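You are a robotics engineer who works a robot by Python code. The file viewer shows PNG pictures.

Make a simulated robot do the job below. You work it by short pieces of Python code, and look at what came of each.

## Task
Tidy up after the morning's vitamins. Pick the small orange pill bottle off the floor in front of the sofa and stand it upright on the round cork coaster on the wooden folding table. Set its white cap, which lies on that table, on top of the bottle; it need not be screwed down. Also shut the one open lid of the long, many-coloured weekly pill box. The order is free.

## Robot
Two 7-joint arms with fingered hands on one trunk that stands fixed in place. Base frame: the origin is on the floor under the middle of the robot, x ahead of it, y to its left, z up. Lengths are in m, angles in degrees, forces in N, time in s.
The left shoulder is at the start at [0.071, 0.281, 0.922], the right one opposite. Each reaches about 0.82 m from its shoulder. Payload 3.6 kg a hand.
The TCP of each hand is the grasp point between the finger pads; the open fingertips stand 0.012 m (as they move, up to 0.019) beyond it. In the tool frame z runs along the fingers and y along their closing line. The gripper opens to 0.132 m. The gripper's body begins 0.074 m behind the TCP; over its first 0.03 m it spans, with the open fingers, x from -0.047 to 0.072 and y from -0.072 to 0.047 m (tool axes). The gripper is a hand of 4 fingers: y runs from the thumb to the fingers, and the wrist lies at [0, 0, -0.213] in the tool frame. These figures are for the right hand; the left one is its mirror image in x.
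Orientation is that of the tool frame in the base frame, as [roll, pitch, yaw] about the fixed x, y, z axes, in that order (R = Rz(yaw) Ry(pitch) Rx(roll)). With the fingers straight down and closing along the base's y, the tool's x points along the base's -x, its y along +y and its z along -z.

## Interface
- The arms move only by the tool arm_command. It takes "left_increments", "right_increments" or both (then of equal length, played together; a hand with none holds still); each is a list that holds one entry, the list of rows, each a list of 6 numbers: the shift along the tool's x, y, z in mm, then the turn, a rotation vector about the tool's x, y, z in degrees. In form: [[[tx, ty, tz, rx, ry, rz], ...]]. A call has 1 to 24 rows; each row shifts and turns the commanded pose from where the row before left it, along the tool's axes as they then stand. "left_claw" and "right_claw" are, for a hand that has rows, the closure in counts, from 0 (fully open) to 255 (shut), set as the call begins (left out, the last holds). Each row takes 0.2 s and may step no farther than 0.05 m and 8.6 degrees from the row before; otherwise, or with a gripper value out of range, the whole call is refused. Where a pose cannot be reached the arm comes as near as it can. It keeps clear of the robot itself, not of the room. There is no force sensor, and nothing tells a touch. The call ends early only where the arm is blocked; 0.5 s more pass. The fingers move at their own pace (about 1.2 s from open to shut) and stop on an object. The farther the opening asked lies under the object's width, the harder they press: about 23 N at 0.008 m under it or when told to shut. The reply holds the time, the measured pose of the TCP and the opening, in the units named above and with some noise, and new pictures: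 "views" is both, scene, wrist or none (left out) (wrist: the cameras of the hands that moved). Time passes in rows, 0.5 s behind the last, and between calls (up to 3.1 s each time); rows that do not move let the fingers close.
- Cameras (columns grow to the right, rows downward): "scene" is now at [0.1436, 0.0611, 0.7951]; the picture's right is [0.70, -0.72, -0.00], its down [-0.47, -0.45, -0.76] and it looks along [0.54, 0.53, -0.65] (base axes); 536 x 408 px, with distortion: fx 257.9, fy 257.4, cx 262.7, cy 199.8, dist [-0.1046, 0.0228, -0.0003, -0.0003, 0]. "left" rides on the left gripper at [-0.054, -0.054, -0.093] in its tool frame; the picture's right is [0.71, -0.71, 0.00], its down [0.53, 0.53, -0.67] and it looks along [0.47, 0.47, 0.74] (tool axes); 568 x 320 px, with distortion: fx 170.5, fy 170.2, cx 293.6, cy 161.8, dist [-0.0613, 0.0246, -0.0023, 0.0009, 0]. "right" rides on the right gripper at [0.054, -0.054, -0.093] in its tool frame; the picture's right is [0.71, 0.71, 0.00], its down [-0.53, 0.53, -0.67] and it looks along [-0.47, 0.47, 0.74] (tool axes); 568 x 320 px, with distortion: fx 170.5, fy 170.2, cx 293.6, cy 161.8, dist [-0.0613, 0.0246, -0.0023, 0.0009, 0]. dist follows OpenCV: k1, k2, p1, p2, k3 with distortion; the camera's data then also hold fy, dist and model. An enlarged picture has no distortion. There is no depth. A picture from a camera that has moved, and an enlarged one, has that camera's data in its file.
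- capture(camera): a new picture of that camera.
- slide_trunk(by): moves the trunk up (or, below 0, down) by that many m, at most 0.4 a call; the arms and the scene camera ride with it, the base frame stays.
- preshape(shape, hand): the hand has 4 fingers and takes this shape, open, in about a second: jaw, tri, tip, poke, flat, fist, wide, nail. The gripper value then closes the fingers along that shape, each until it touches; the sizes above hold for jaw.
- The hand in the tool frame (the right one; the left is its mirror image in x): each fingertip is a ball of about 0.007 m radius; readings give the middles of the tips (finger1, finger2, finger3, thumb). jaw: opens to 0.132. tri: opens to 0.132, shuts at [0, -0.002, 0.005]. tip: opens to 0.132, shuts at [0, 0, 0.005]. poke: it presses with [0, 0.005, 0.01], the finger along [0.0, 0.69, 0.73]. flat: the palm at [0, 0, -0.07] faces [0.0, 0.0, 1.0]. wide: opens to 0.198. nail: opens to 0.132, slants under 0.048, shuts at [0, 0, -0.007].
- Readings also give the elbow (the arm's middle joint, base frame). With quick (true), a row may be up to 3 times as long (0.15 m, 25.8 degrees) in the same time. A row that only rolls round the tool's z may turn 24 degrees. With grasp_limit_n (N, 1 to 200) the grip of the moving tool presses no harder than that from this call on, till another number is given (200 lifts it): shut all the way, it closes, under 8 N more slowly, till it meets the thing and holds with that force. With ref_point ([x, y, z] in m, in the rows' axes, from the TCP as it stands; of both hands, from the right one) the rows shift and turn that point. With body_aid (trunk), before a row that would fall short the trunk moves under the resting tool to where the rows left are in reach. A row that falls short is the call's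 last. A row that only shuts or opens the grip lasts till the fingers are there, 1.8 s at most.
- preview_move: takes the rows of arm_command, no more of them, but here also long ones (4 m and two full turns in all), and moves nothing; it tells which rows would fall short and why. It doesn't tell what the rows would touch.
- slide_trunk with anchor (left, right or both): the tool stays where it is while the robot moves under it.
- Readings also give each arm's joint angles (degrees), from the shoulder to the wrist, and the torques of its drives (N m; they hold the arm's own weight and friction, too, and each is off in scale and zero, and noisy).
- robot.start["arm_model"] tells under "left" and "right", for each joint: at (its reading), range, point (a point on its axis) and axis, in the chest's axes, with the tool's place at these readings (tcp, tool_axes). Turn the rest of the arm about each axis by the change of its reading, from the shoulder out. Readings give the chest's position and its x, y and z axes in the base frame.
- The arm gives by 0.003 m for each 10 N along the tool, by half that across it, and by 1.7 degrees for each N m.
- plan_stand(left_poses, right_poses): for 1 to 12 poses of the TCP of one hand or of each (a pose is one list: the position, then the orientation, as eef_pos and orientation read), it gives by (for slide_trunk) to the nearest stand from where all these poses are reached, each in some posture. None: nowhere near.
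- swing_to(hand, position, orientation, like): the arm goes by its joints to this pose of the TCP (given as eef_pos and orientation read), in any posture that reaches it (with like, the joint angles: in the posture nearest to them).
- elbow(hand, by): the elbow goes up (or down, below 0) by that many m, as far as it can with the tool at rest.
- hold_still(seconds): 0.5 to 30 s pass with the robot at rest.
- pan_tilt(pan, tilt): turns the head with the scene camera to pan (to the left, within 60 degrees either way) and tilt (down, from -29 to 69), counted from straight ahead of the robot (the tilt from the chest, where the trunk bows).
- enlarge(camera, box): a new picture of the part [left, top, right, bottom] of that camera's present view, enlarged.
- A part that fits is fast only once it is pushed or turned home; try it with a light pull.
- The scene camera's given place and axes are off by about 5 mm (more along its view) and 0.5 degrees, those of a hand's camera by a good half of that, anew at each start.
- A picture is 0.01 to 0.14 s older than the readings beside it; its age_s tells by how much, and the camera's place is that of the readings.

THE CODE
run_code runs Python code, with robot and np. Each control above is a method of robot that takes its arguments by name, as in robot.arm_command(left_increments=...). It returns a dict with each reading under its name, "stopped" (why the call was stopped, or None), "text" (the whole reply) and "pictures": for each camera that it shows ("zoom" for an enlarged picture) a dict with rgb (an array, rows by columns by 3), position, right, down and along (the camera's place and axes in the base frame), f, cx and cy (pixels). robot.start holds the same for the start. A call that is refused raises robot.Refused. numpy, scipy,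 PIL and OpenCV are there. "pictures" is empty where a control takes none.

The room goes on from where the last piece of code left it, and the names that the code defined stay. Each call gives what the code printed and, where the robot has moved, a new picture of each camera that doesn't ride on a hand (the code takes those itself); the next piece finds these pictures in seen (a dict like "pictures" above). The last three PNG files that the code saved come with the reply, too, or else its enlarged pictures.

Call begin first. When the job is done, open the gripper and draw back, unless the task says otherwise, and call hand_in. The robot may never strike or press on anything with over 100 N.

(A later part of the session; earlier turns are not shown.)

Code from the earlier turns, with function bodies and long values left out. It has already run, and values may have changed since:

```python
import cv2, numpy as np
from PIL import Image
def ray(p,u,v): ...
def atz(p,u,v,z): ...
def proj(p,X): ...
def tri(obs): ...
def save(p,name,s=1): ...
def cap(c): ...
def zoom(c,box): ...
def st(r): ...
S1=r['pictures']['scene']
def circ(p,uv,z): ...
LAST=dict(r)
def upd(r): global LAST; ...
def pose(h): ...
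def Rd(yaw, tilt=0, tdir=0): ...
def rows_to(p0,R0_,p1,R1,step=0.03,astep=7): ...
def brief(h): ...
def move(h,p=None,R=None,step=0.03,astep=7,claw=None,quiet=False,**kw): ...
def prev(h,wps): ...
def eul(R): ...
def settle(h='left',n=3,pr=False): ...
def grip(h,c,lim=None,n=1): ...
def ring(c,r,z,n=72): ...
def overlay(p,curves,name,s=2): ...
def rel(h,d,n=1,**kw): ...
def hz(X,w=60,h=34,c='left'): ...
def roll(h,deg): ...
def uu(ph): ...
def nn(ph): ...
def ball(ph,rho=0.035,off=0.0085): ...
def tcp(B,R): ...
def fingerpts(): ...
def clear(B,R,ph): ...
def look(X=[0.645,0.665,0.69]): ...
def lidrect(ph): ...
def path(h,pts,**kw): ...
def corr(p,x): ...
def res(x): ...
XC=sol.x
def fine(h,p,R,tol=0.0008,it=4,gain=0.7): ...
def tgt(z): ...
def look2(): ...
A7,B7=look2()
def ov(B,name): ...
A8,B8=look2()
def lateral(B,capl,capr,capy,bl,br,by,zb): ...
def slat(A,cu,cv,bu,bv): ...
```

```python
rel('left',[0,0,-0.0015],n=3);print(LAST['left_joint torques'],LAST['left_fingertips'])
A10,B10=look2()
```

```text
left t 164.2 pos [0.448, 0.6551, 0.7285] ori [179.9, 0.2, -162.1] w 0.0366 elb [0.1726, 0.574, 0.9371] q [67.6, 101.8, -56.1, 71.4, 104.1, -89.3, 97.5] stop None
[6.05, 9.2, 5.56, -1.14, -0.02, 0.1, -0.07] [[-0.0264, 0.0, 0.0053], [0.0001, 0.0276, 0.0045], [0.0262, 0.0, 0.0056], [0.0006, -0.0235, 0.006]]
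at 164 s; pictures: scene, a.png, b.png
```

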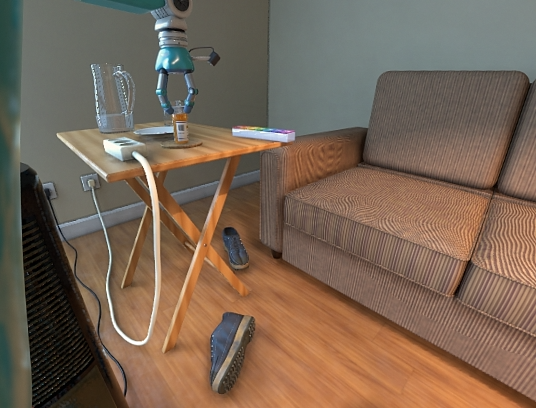

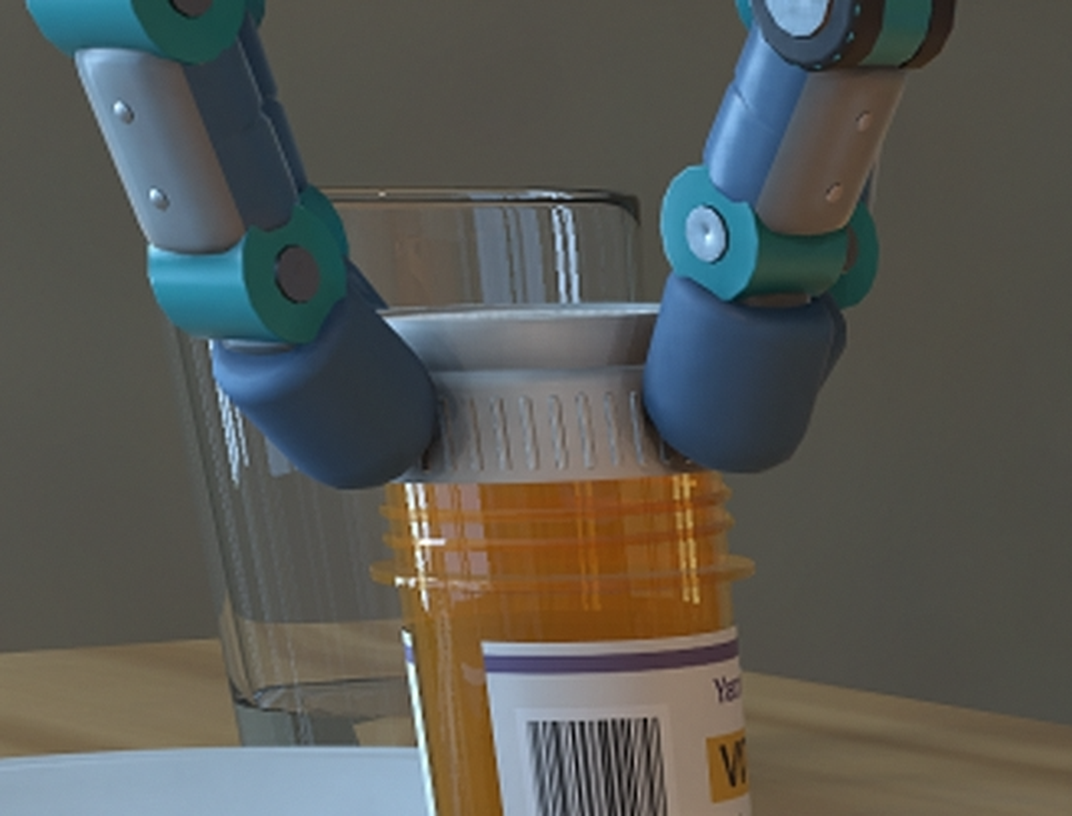

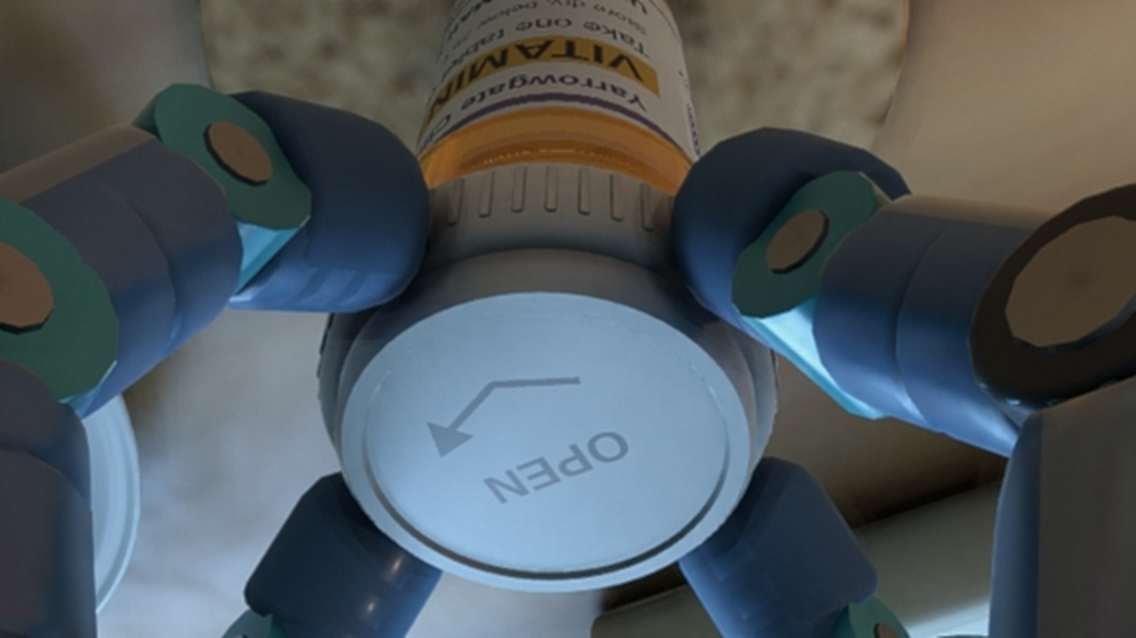

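```python
rel('left',[0,0,0.005],n=3);print(LAST['left_joint torques'])
A11=hz([0.4455,0.654,0.725],24,18,'scene');save(A11,'c.png',2)
rel('left',[0.00045,-0.0004,0],n=1)
rel('left',[0,0,-0.004],n=4);print(LAST['left_joint torques'])
A12,B12=look2()
```

```text
left t 165.3 pos [0.4489, 0.6546, 0.7329] ori [179.8, 0.1, -162.1] w 0.0368 elb [0.1696, 0.5775, 0.9405] q [68.0, 102.0, -55.8, 71.5, 103.9, -90.0, 97.7] stop None
[7.2, 10.43, 6.45, -1.13, 0.05, 0.11, -0.04]
left t 166.0 pos [0.4489, 0.6547, 0.7329] ori [179.8, 0.1, -162.1] w 0.0365 elb [0.1696, 0.5775, 0.9405] q [68.0, 102.0, -55.8, 71.5, 103.9, -90.0, 97.7] stop None
left t 167.3 pos [0.4484, 0.6552, 0.7288] ori [179.8, 0.1, -162.1] w 0.0366 elb [0.17, 0.5742, 0.9407] q [67.4, 101.9, -56.0, 71.7, 104.0, -89.3, 97.7] stop None
[6.97, 9.53, 6.34, -1.31, -0.07, -0.04, -0.1]
at 167 s; pictures: scene, c.png, a.png, b.png
```

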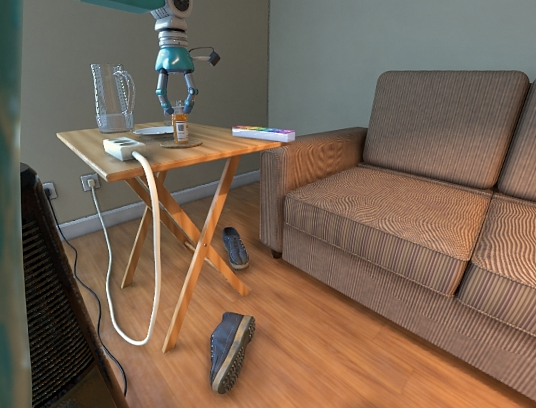

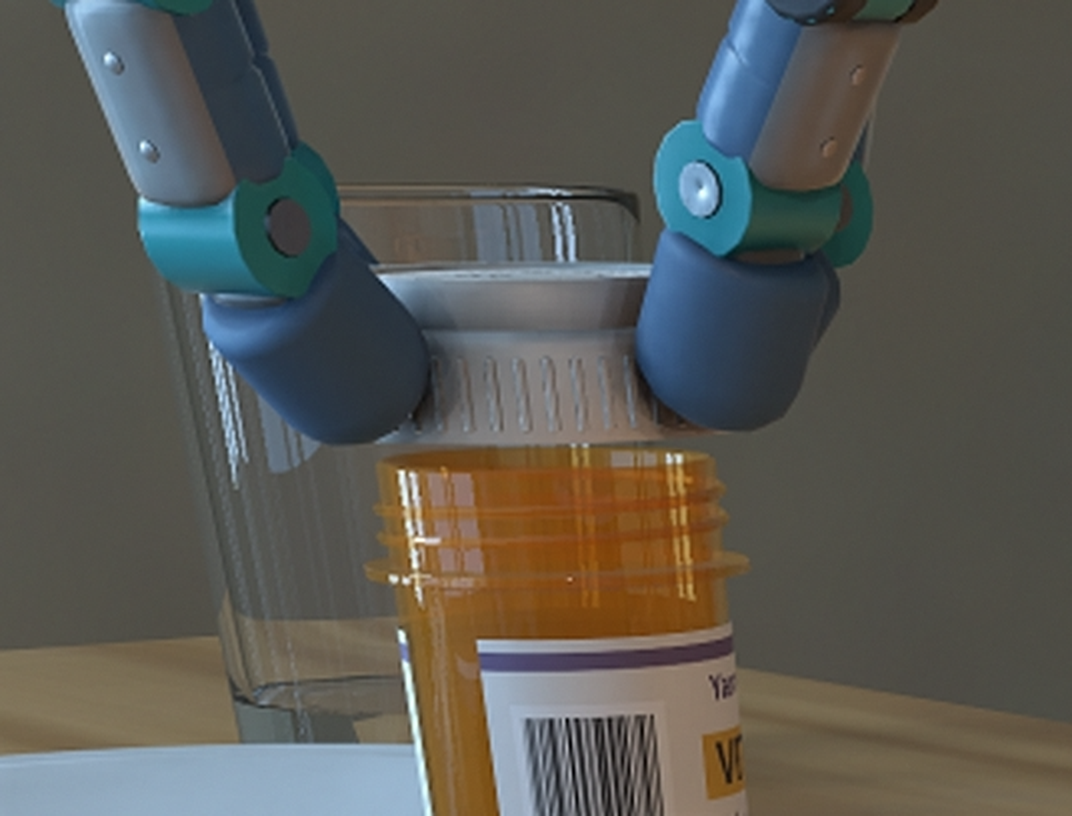

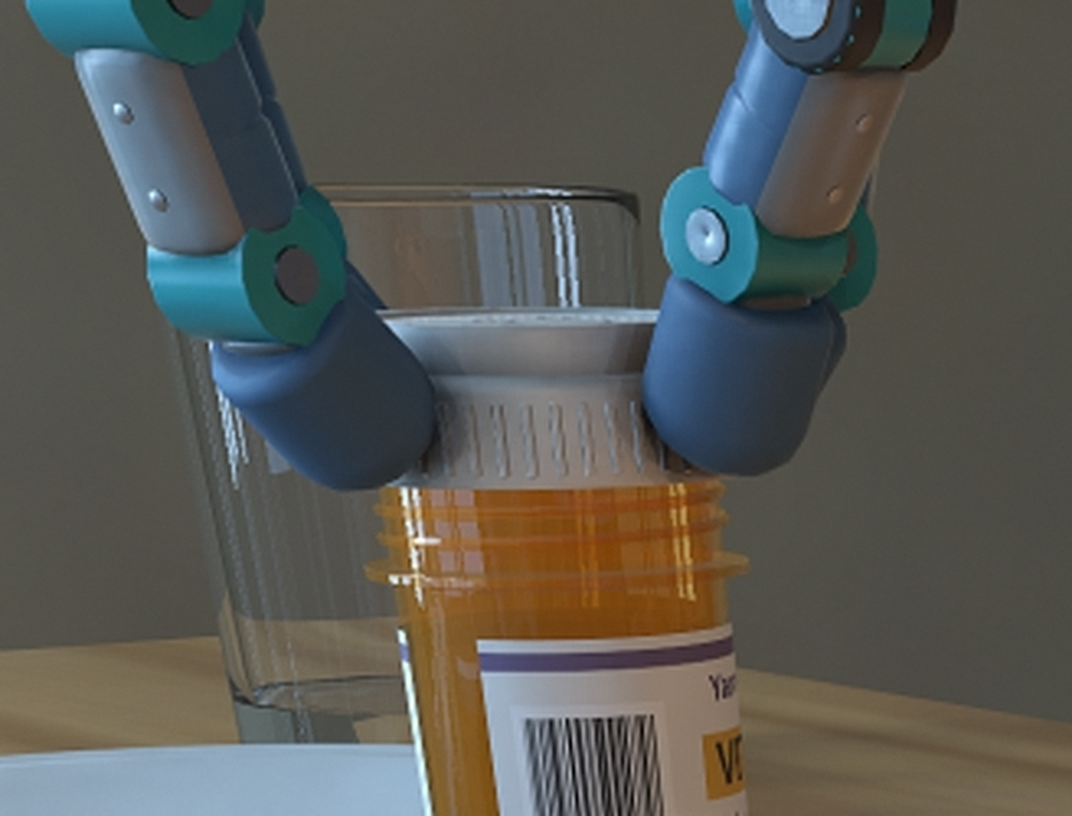

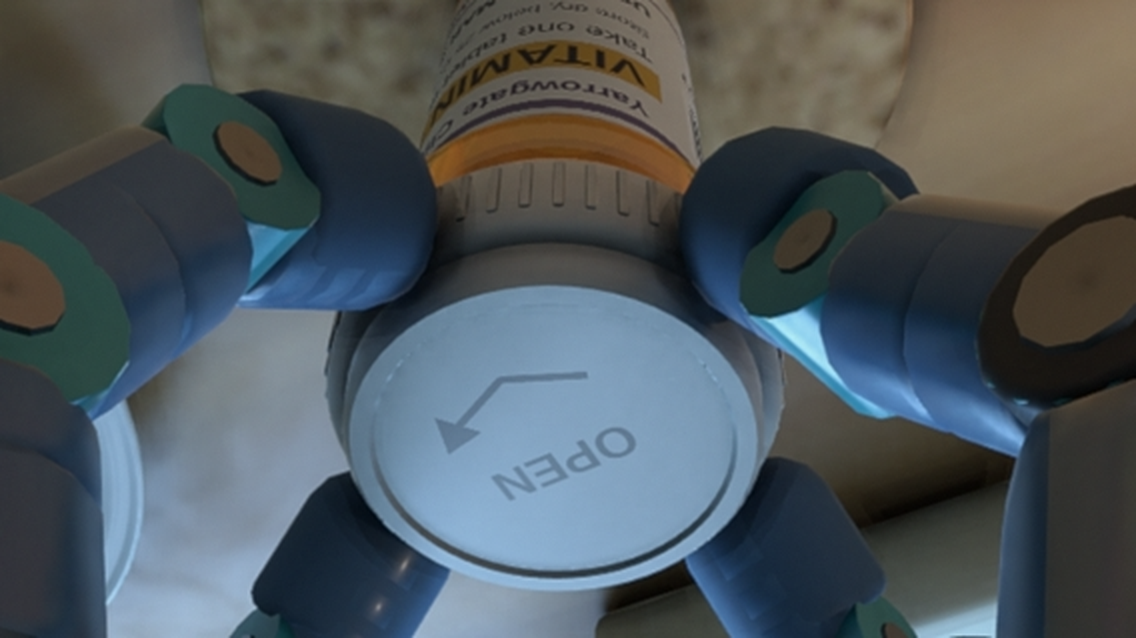

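```python
rel('left',[0,0,-0.002],n=3);print(LAST['left_joint torques'])
A13,B13=look2()
```

```text
left t 168.4 pos [0.4502, 0.6539, 0.7276] ori [179.8, 0.1, -162.1] w 0.0362 elb [0.1735, 0.5741, 0.9403] q [67.3, 101.7, -56.0, 71.7, 104.0, -89.1, 97.8] stop None
[6.66, 10.47, 6.48, -0.95, 0.06, 0.06, -0.07]
at 168 s; pictures: scene, a.png, b.png
```

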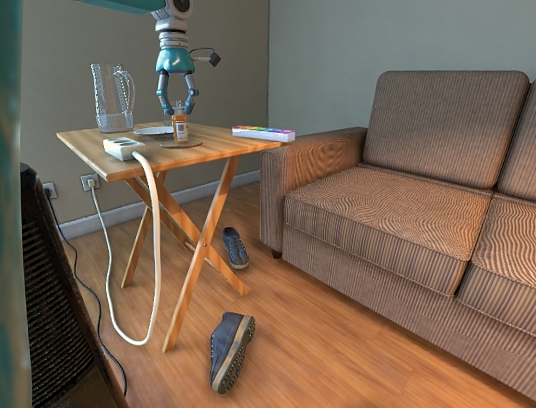

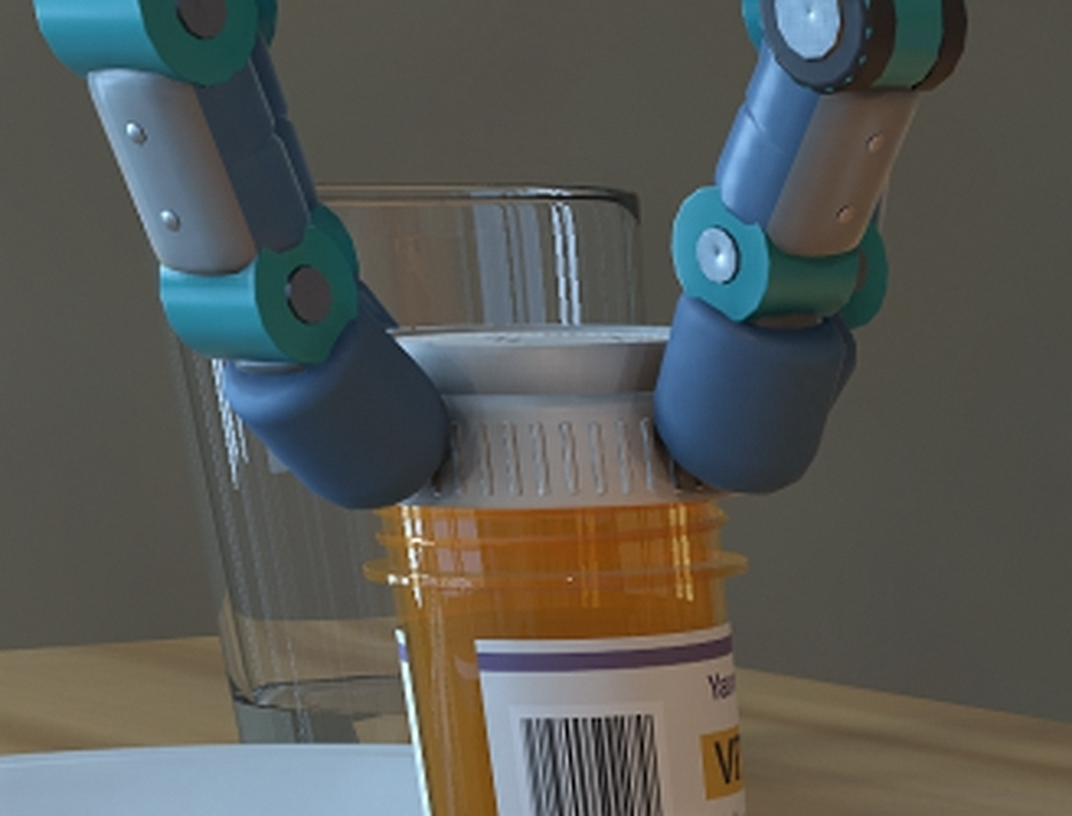

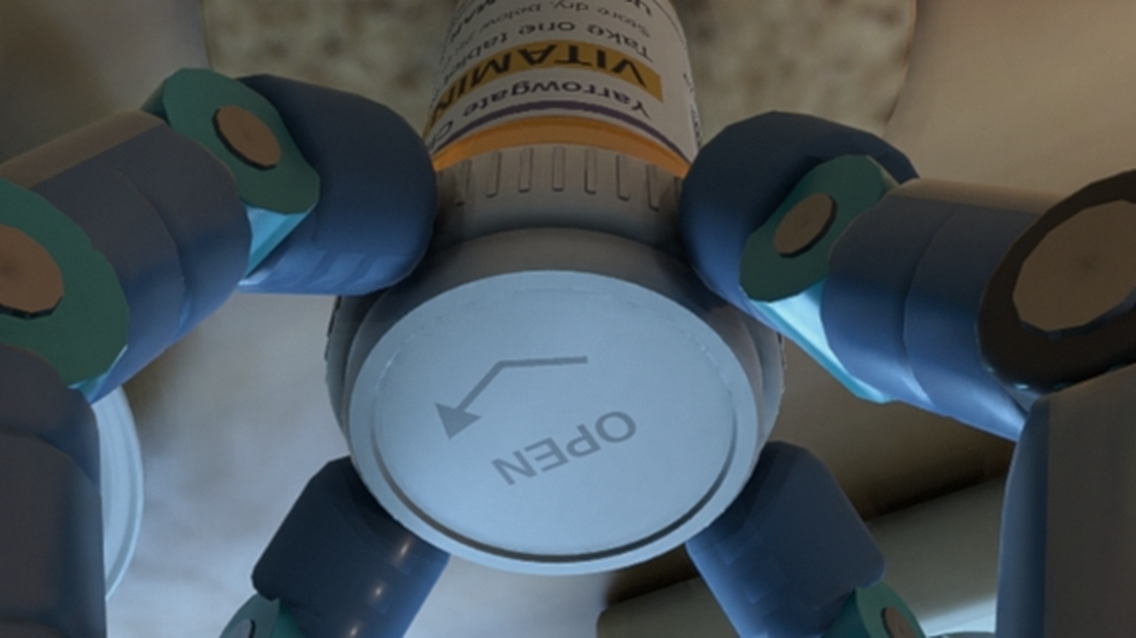

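```python
rel('left',[-0.0002,0.0001,-0.003],n=4);print(LAST['left_joint torques'])
A14,B14=look2()
```

```text
left t 169.7 pos [0.4487, 0.6541, 0.7229] ori [179.8, 0.1, -162.1] w 0.0362 elb [0.168, 0.5763, 0.9359] q [66.8, 101.8, -56.1, 71.9, 104.2, -88.5, 97.8] stop None
[6.9, 10.36, 6.66, -0.99, 0.04, 0.09, -0.05]
at 170 s; pictures: scene, a.png, b.png
```

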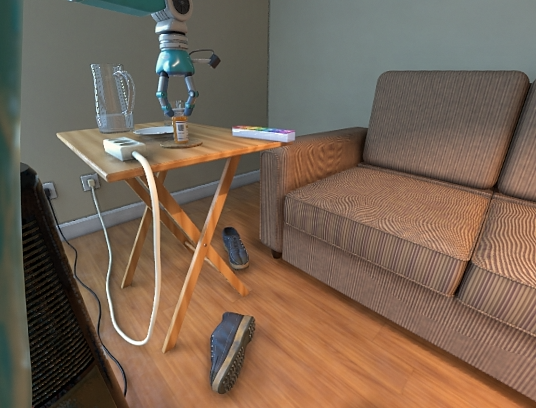

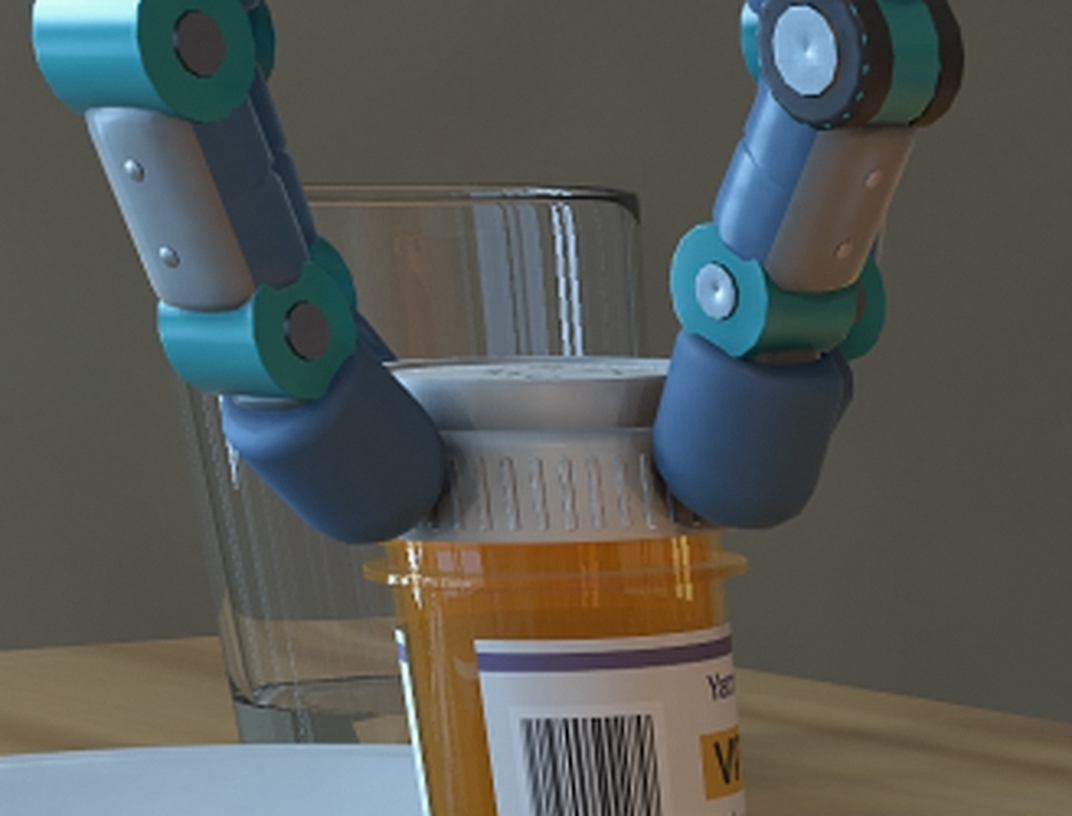

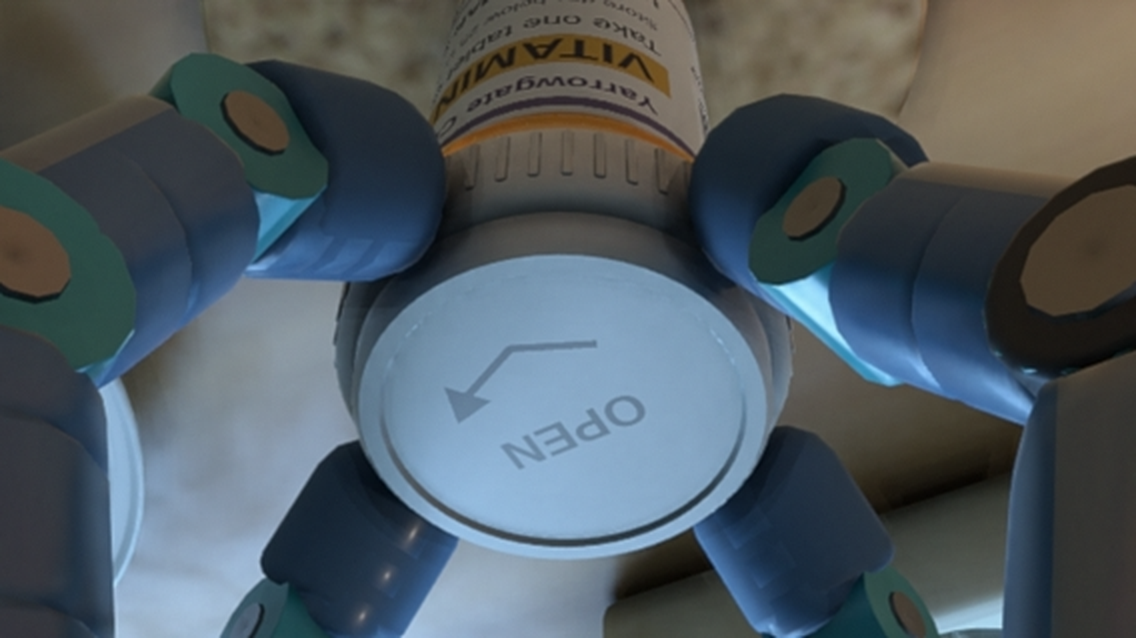

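```python
rel('left',[0,0,-0.003],n=4);print(LAST['left_joint torques'])
A15,B15=look2()
```

```text
left t 171.0 pos [0.4494, 0.6535, 0.721] ori [179.8, 0.1, -162.1] w 0.0361 elb [0.1718, 0.5719, 0.9378] q [66.6, 101.8, -56.2, 72.2, 104.3, -88.1, 97.9] stop None
[6.59, 9.79, 6.1, -0.79, 0.13, 0.02, -0.03]
at 171 s; pictures: scene, a.png, b.png
```

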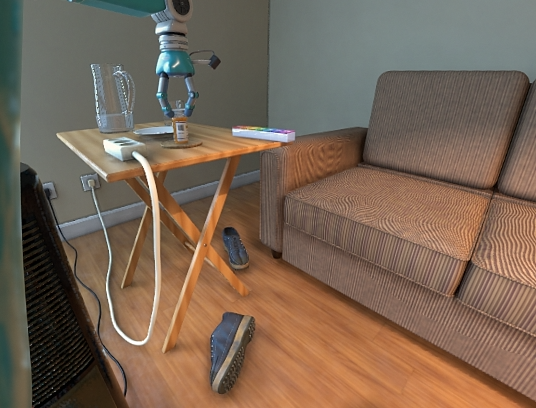

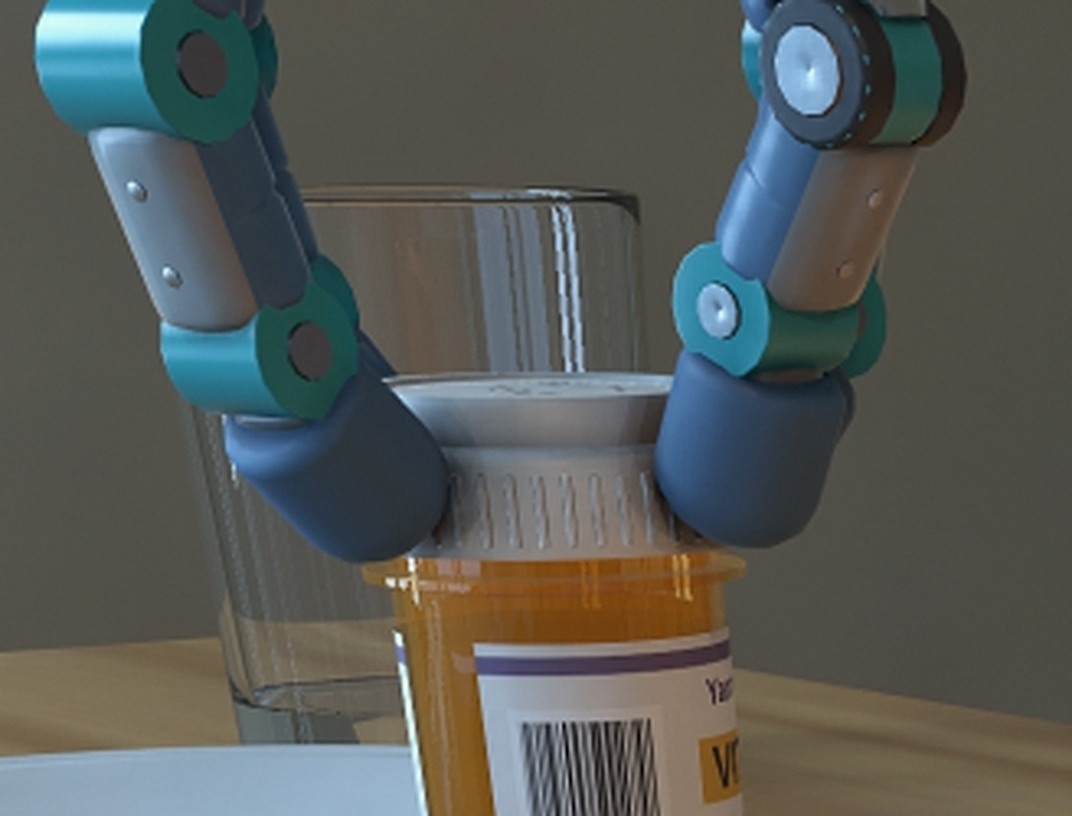

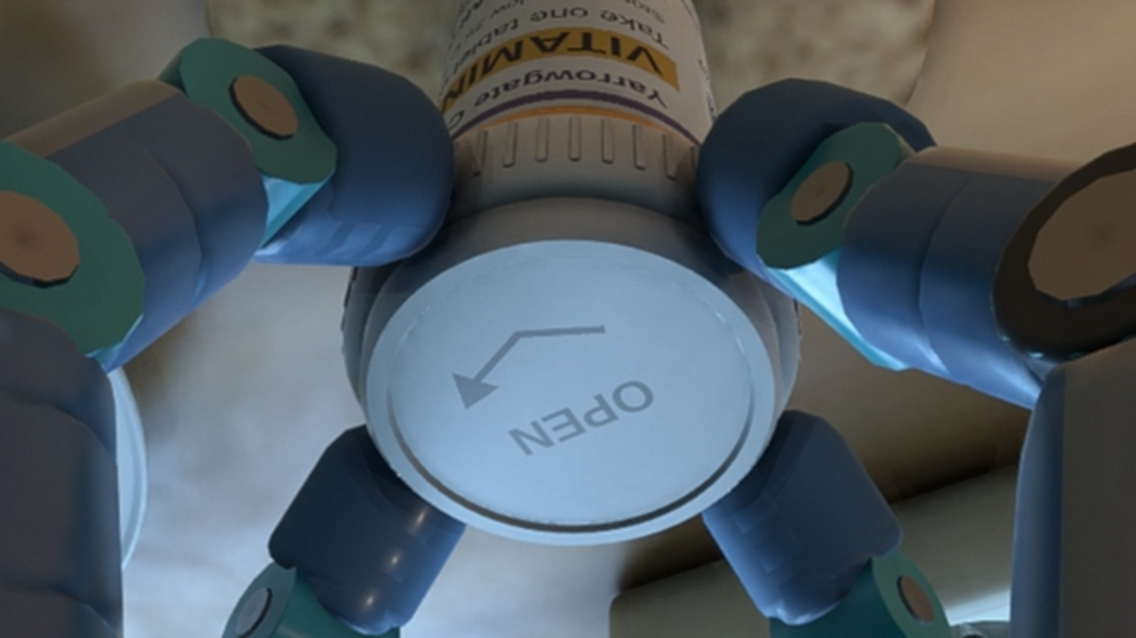

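```python
rel('left',[0,0,0.0005],n=1)
grip('left',172,n=3)
grip('left',110,n=3)
A16=hz([0.4455,0.654,0.70],40,30,'scene');save(A16,'c.png',1.6)
rel('left',[0,0,0.03],n=4)
rel('left',[0,0,0.04],n=3);settle(n=2)
A17=hz([0.4455,0.654,0.69],36,27,'scene');save(A17,'a.png',2)
B17=hz([0.4485,0.657,0.70],72,41);save(B17,'b.png',1.6)
```

```text
left t 171.7 pos [0.4494, 0.6534, 0.7211] ori [179.8, 0.1, -162.1] w 0.0361 elb [0.1718, 0.5719, 0.9378] q [66.6, 101.8, -56.2, 72.2, 104.3, -88.1, 97.9] stop None
left t 172.8 pos [0.4494, 0.6536, 0.7196] ori [179.8, 0.1, -162.1] w 0.0422 elb [0.1708, 0.5731, 0.9367] q [66.5, 101.8, -56.2, 72.2, 104.3, -88.0, 97.9] stop None
[[-0.0284, -0.0005, 0.0051], [0.0002, 0.0291, 0.0056], [0.0279, 0.0, 0.0061], [0.0001, -0.0287, 0.0055]]
left t 174.1 pos [0.4494, 0.6537, 0.7198] ori [179.8, 0.1, -162.1] w 0.0744 elb [0.1708, 0.5731, 0.9367] q [66.5, 101.8, -56.2, 72.2, 104.3, -88.0, 97.9] stop None
[[-0.0445, 0.0006, 0.0047], [0.0005, 0.0445, 0.0045], [0.0439, -0.0003, 0.0064], [0.0003, -0.0437, 0.0057]]
left t 175.3 pos [0.4499, 0.6529, 0.7508] ori [179.8, 0.1, -162.1] w 0.0744 elb [0.1717, 0.573, 0.9391] q [69.7, 101.7, -54.1, 70.4, 102.8, -93.4, 97.6] stop None
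left t 176.3 pos [0.4491, 0.6558, 0.7906] ori [179.8, 0.1, -162.1] w 0.0744 elb [0.1812, 0.57, 0.9446] q [74.5, 101.0, -51.4, 67.1, 99.9, -100.6, 96.6] stop None
at 177 s; pictures: scene, c.png, a.png, b.png
```

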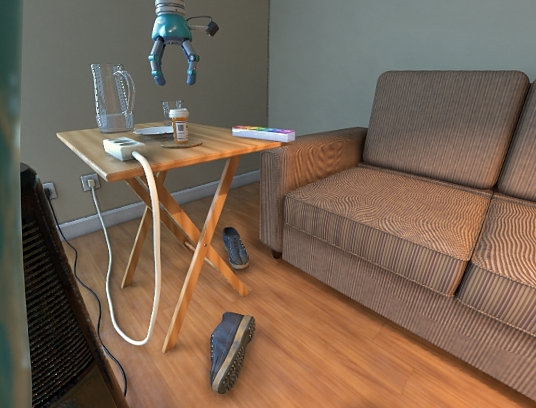

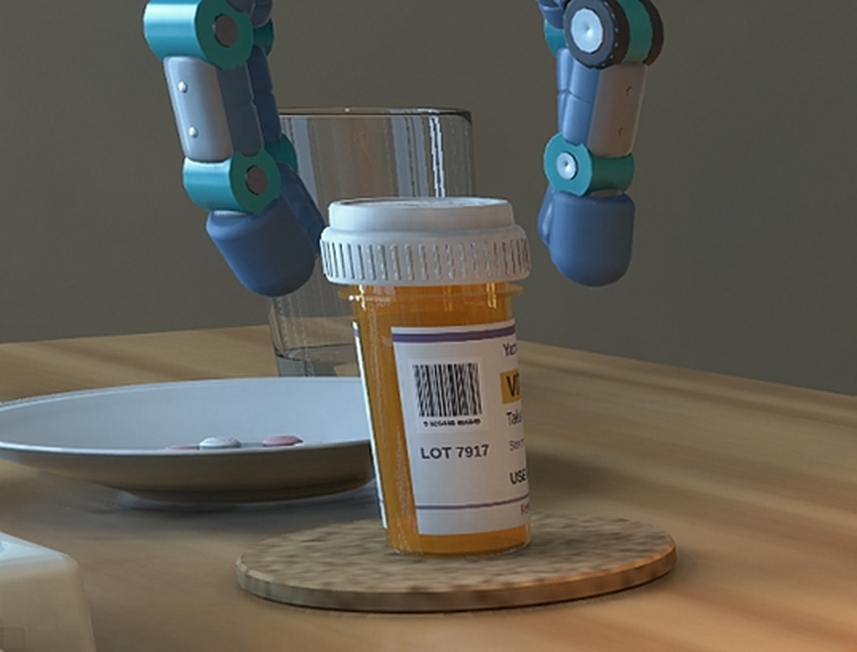

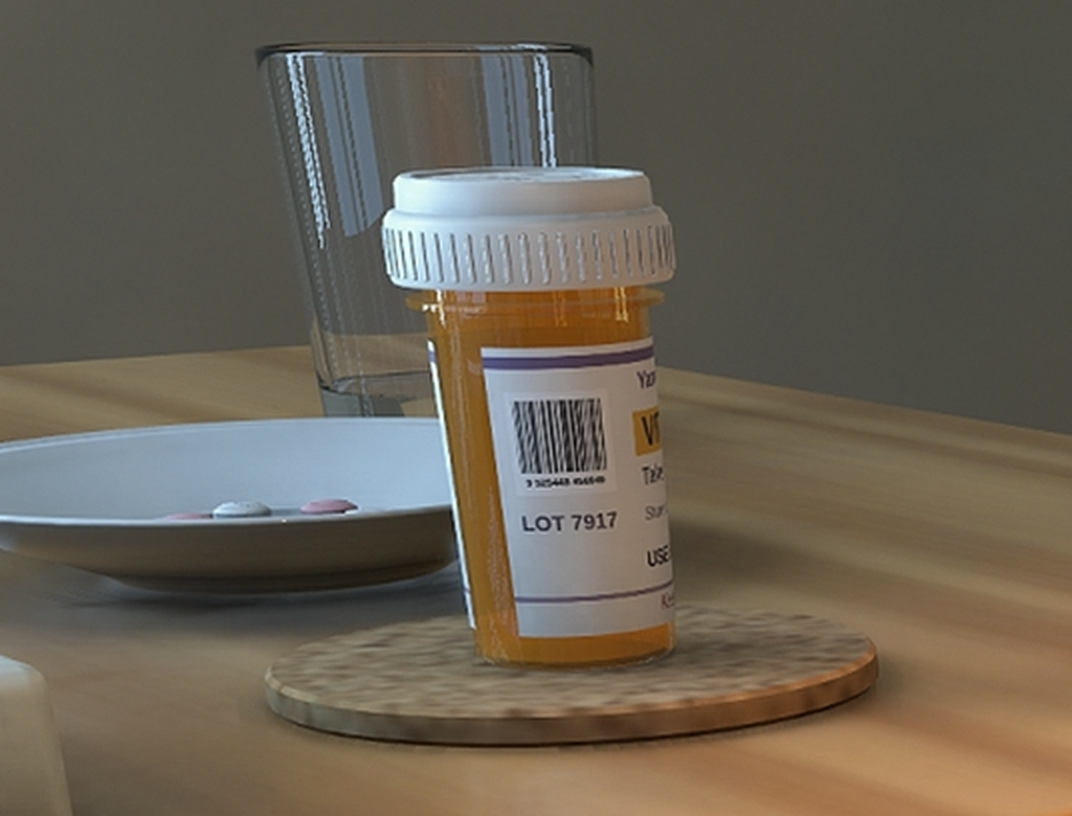

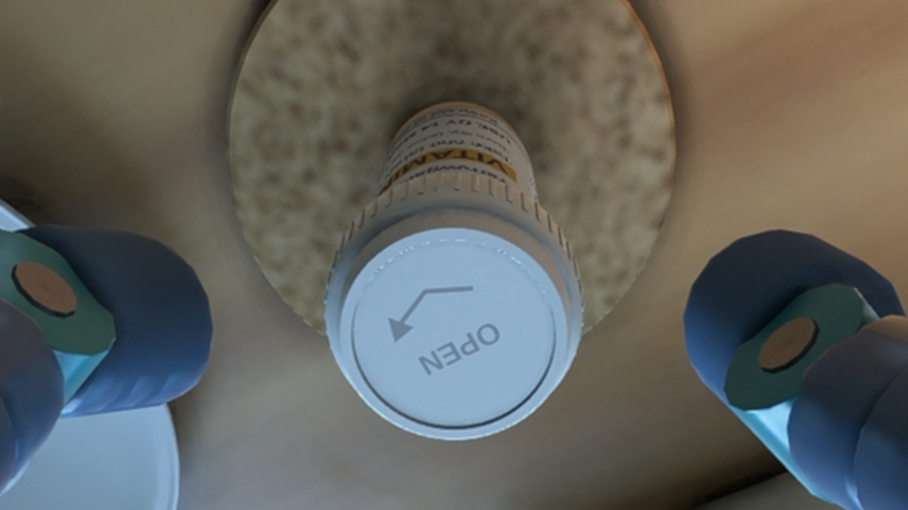

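```python
r=upd(robot.slide_trunk(by=1.1742-LAST['chest position'][2]));brief('left')
move('left',[0.33,0.38,1.10],Rd(180),step=0.03,claw=0)
r=upd(robot.pan_tilt(pan=50,tilt=35));upd(robot.hold_still(seconds=2))
SF=cap('scene')
Image.fromarray(np.hstack([S1['rgb'],SF['rgb']]).astype(np.uint8)).resize((1608,612),Image.LANCZOS).save('s.png')
ZF=zoom('scene',[240,140,320,200]);save(ZF,'a.png',1.8)
ZF2=zoom('scene',[150,125,270,215]);save(ZF2,'b.png',1.8)
```

```text
left t 181.4 pos [0.45, 0.6535, 1.0982] ori [179.8, 0.1, -162.1] w 0.0744 elb [0.1971, 0.5515, 1.2135] q [63.8, 79.2, -31.6, 50.8, 74.8, -112.1, 91.4] stop None
left t 183.8 pos [0.329, 0.3794, 1.1] ori [180.0, -0.2, -179.9] w 0.132 elb [0.13, 0.573, 1.2403] q [56.5, 93.7, -29.7, 124.1, 111.0, -103.3, 140.0] stop None
at 187 s; pictures: scene, s.png, a.png, b.png
```

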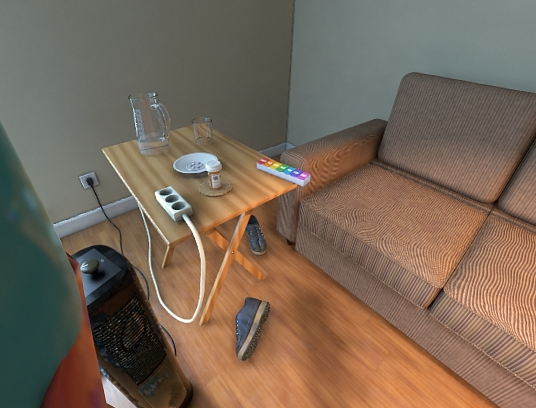

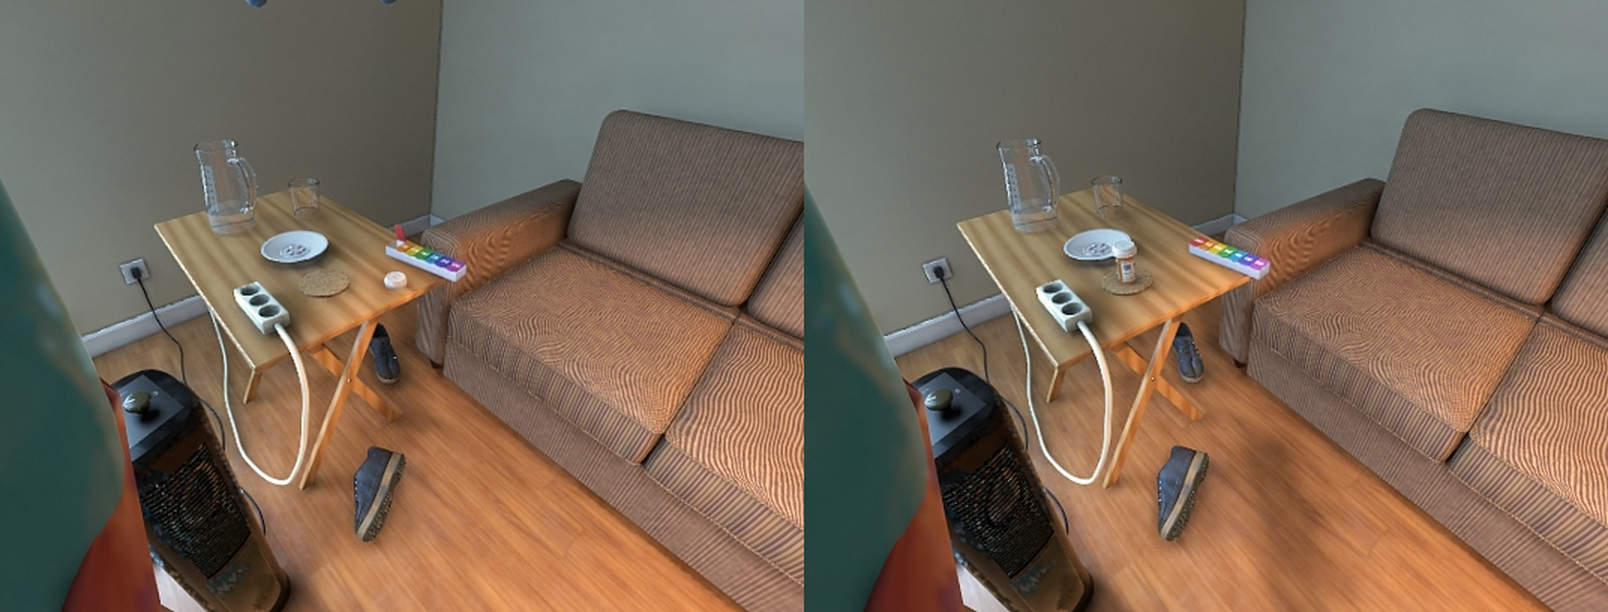

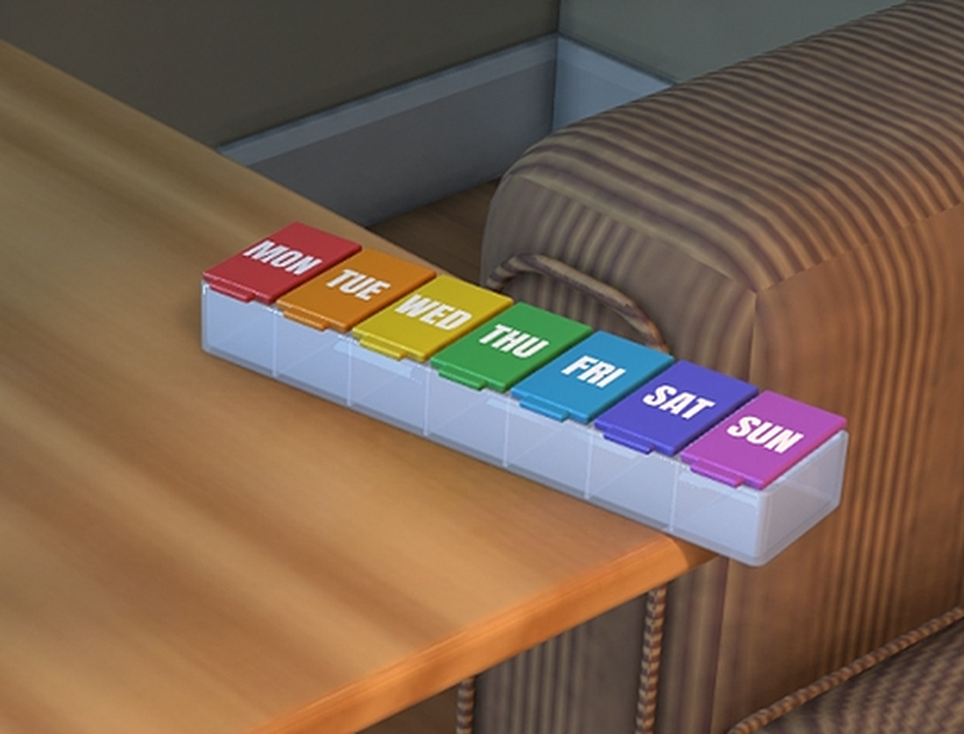

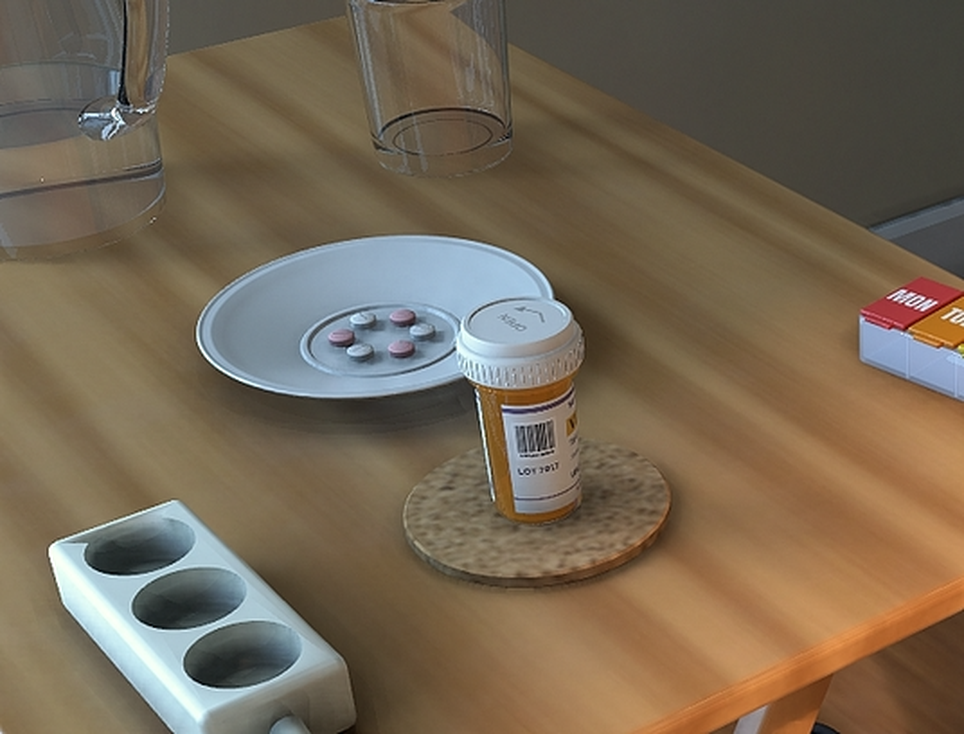

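Request:
hand_in()

```text
Handed in.
```

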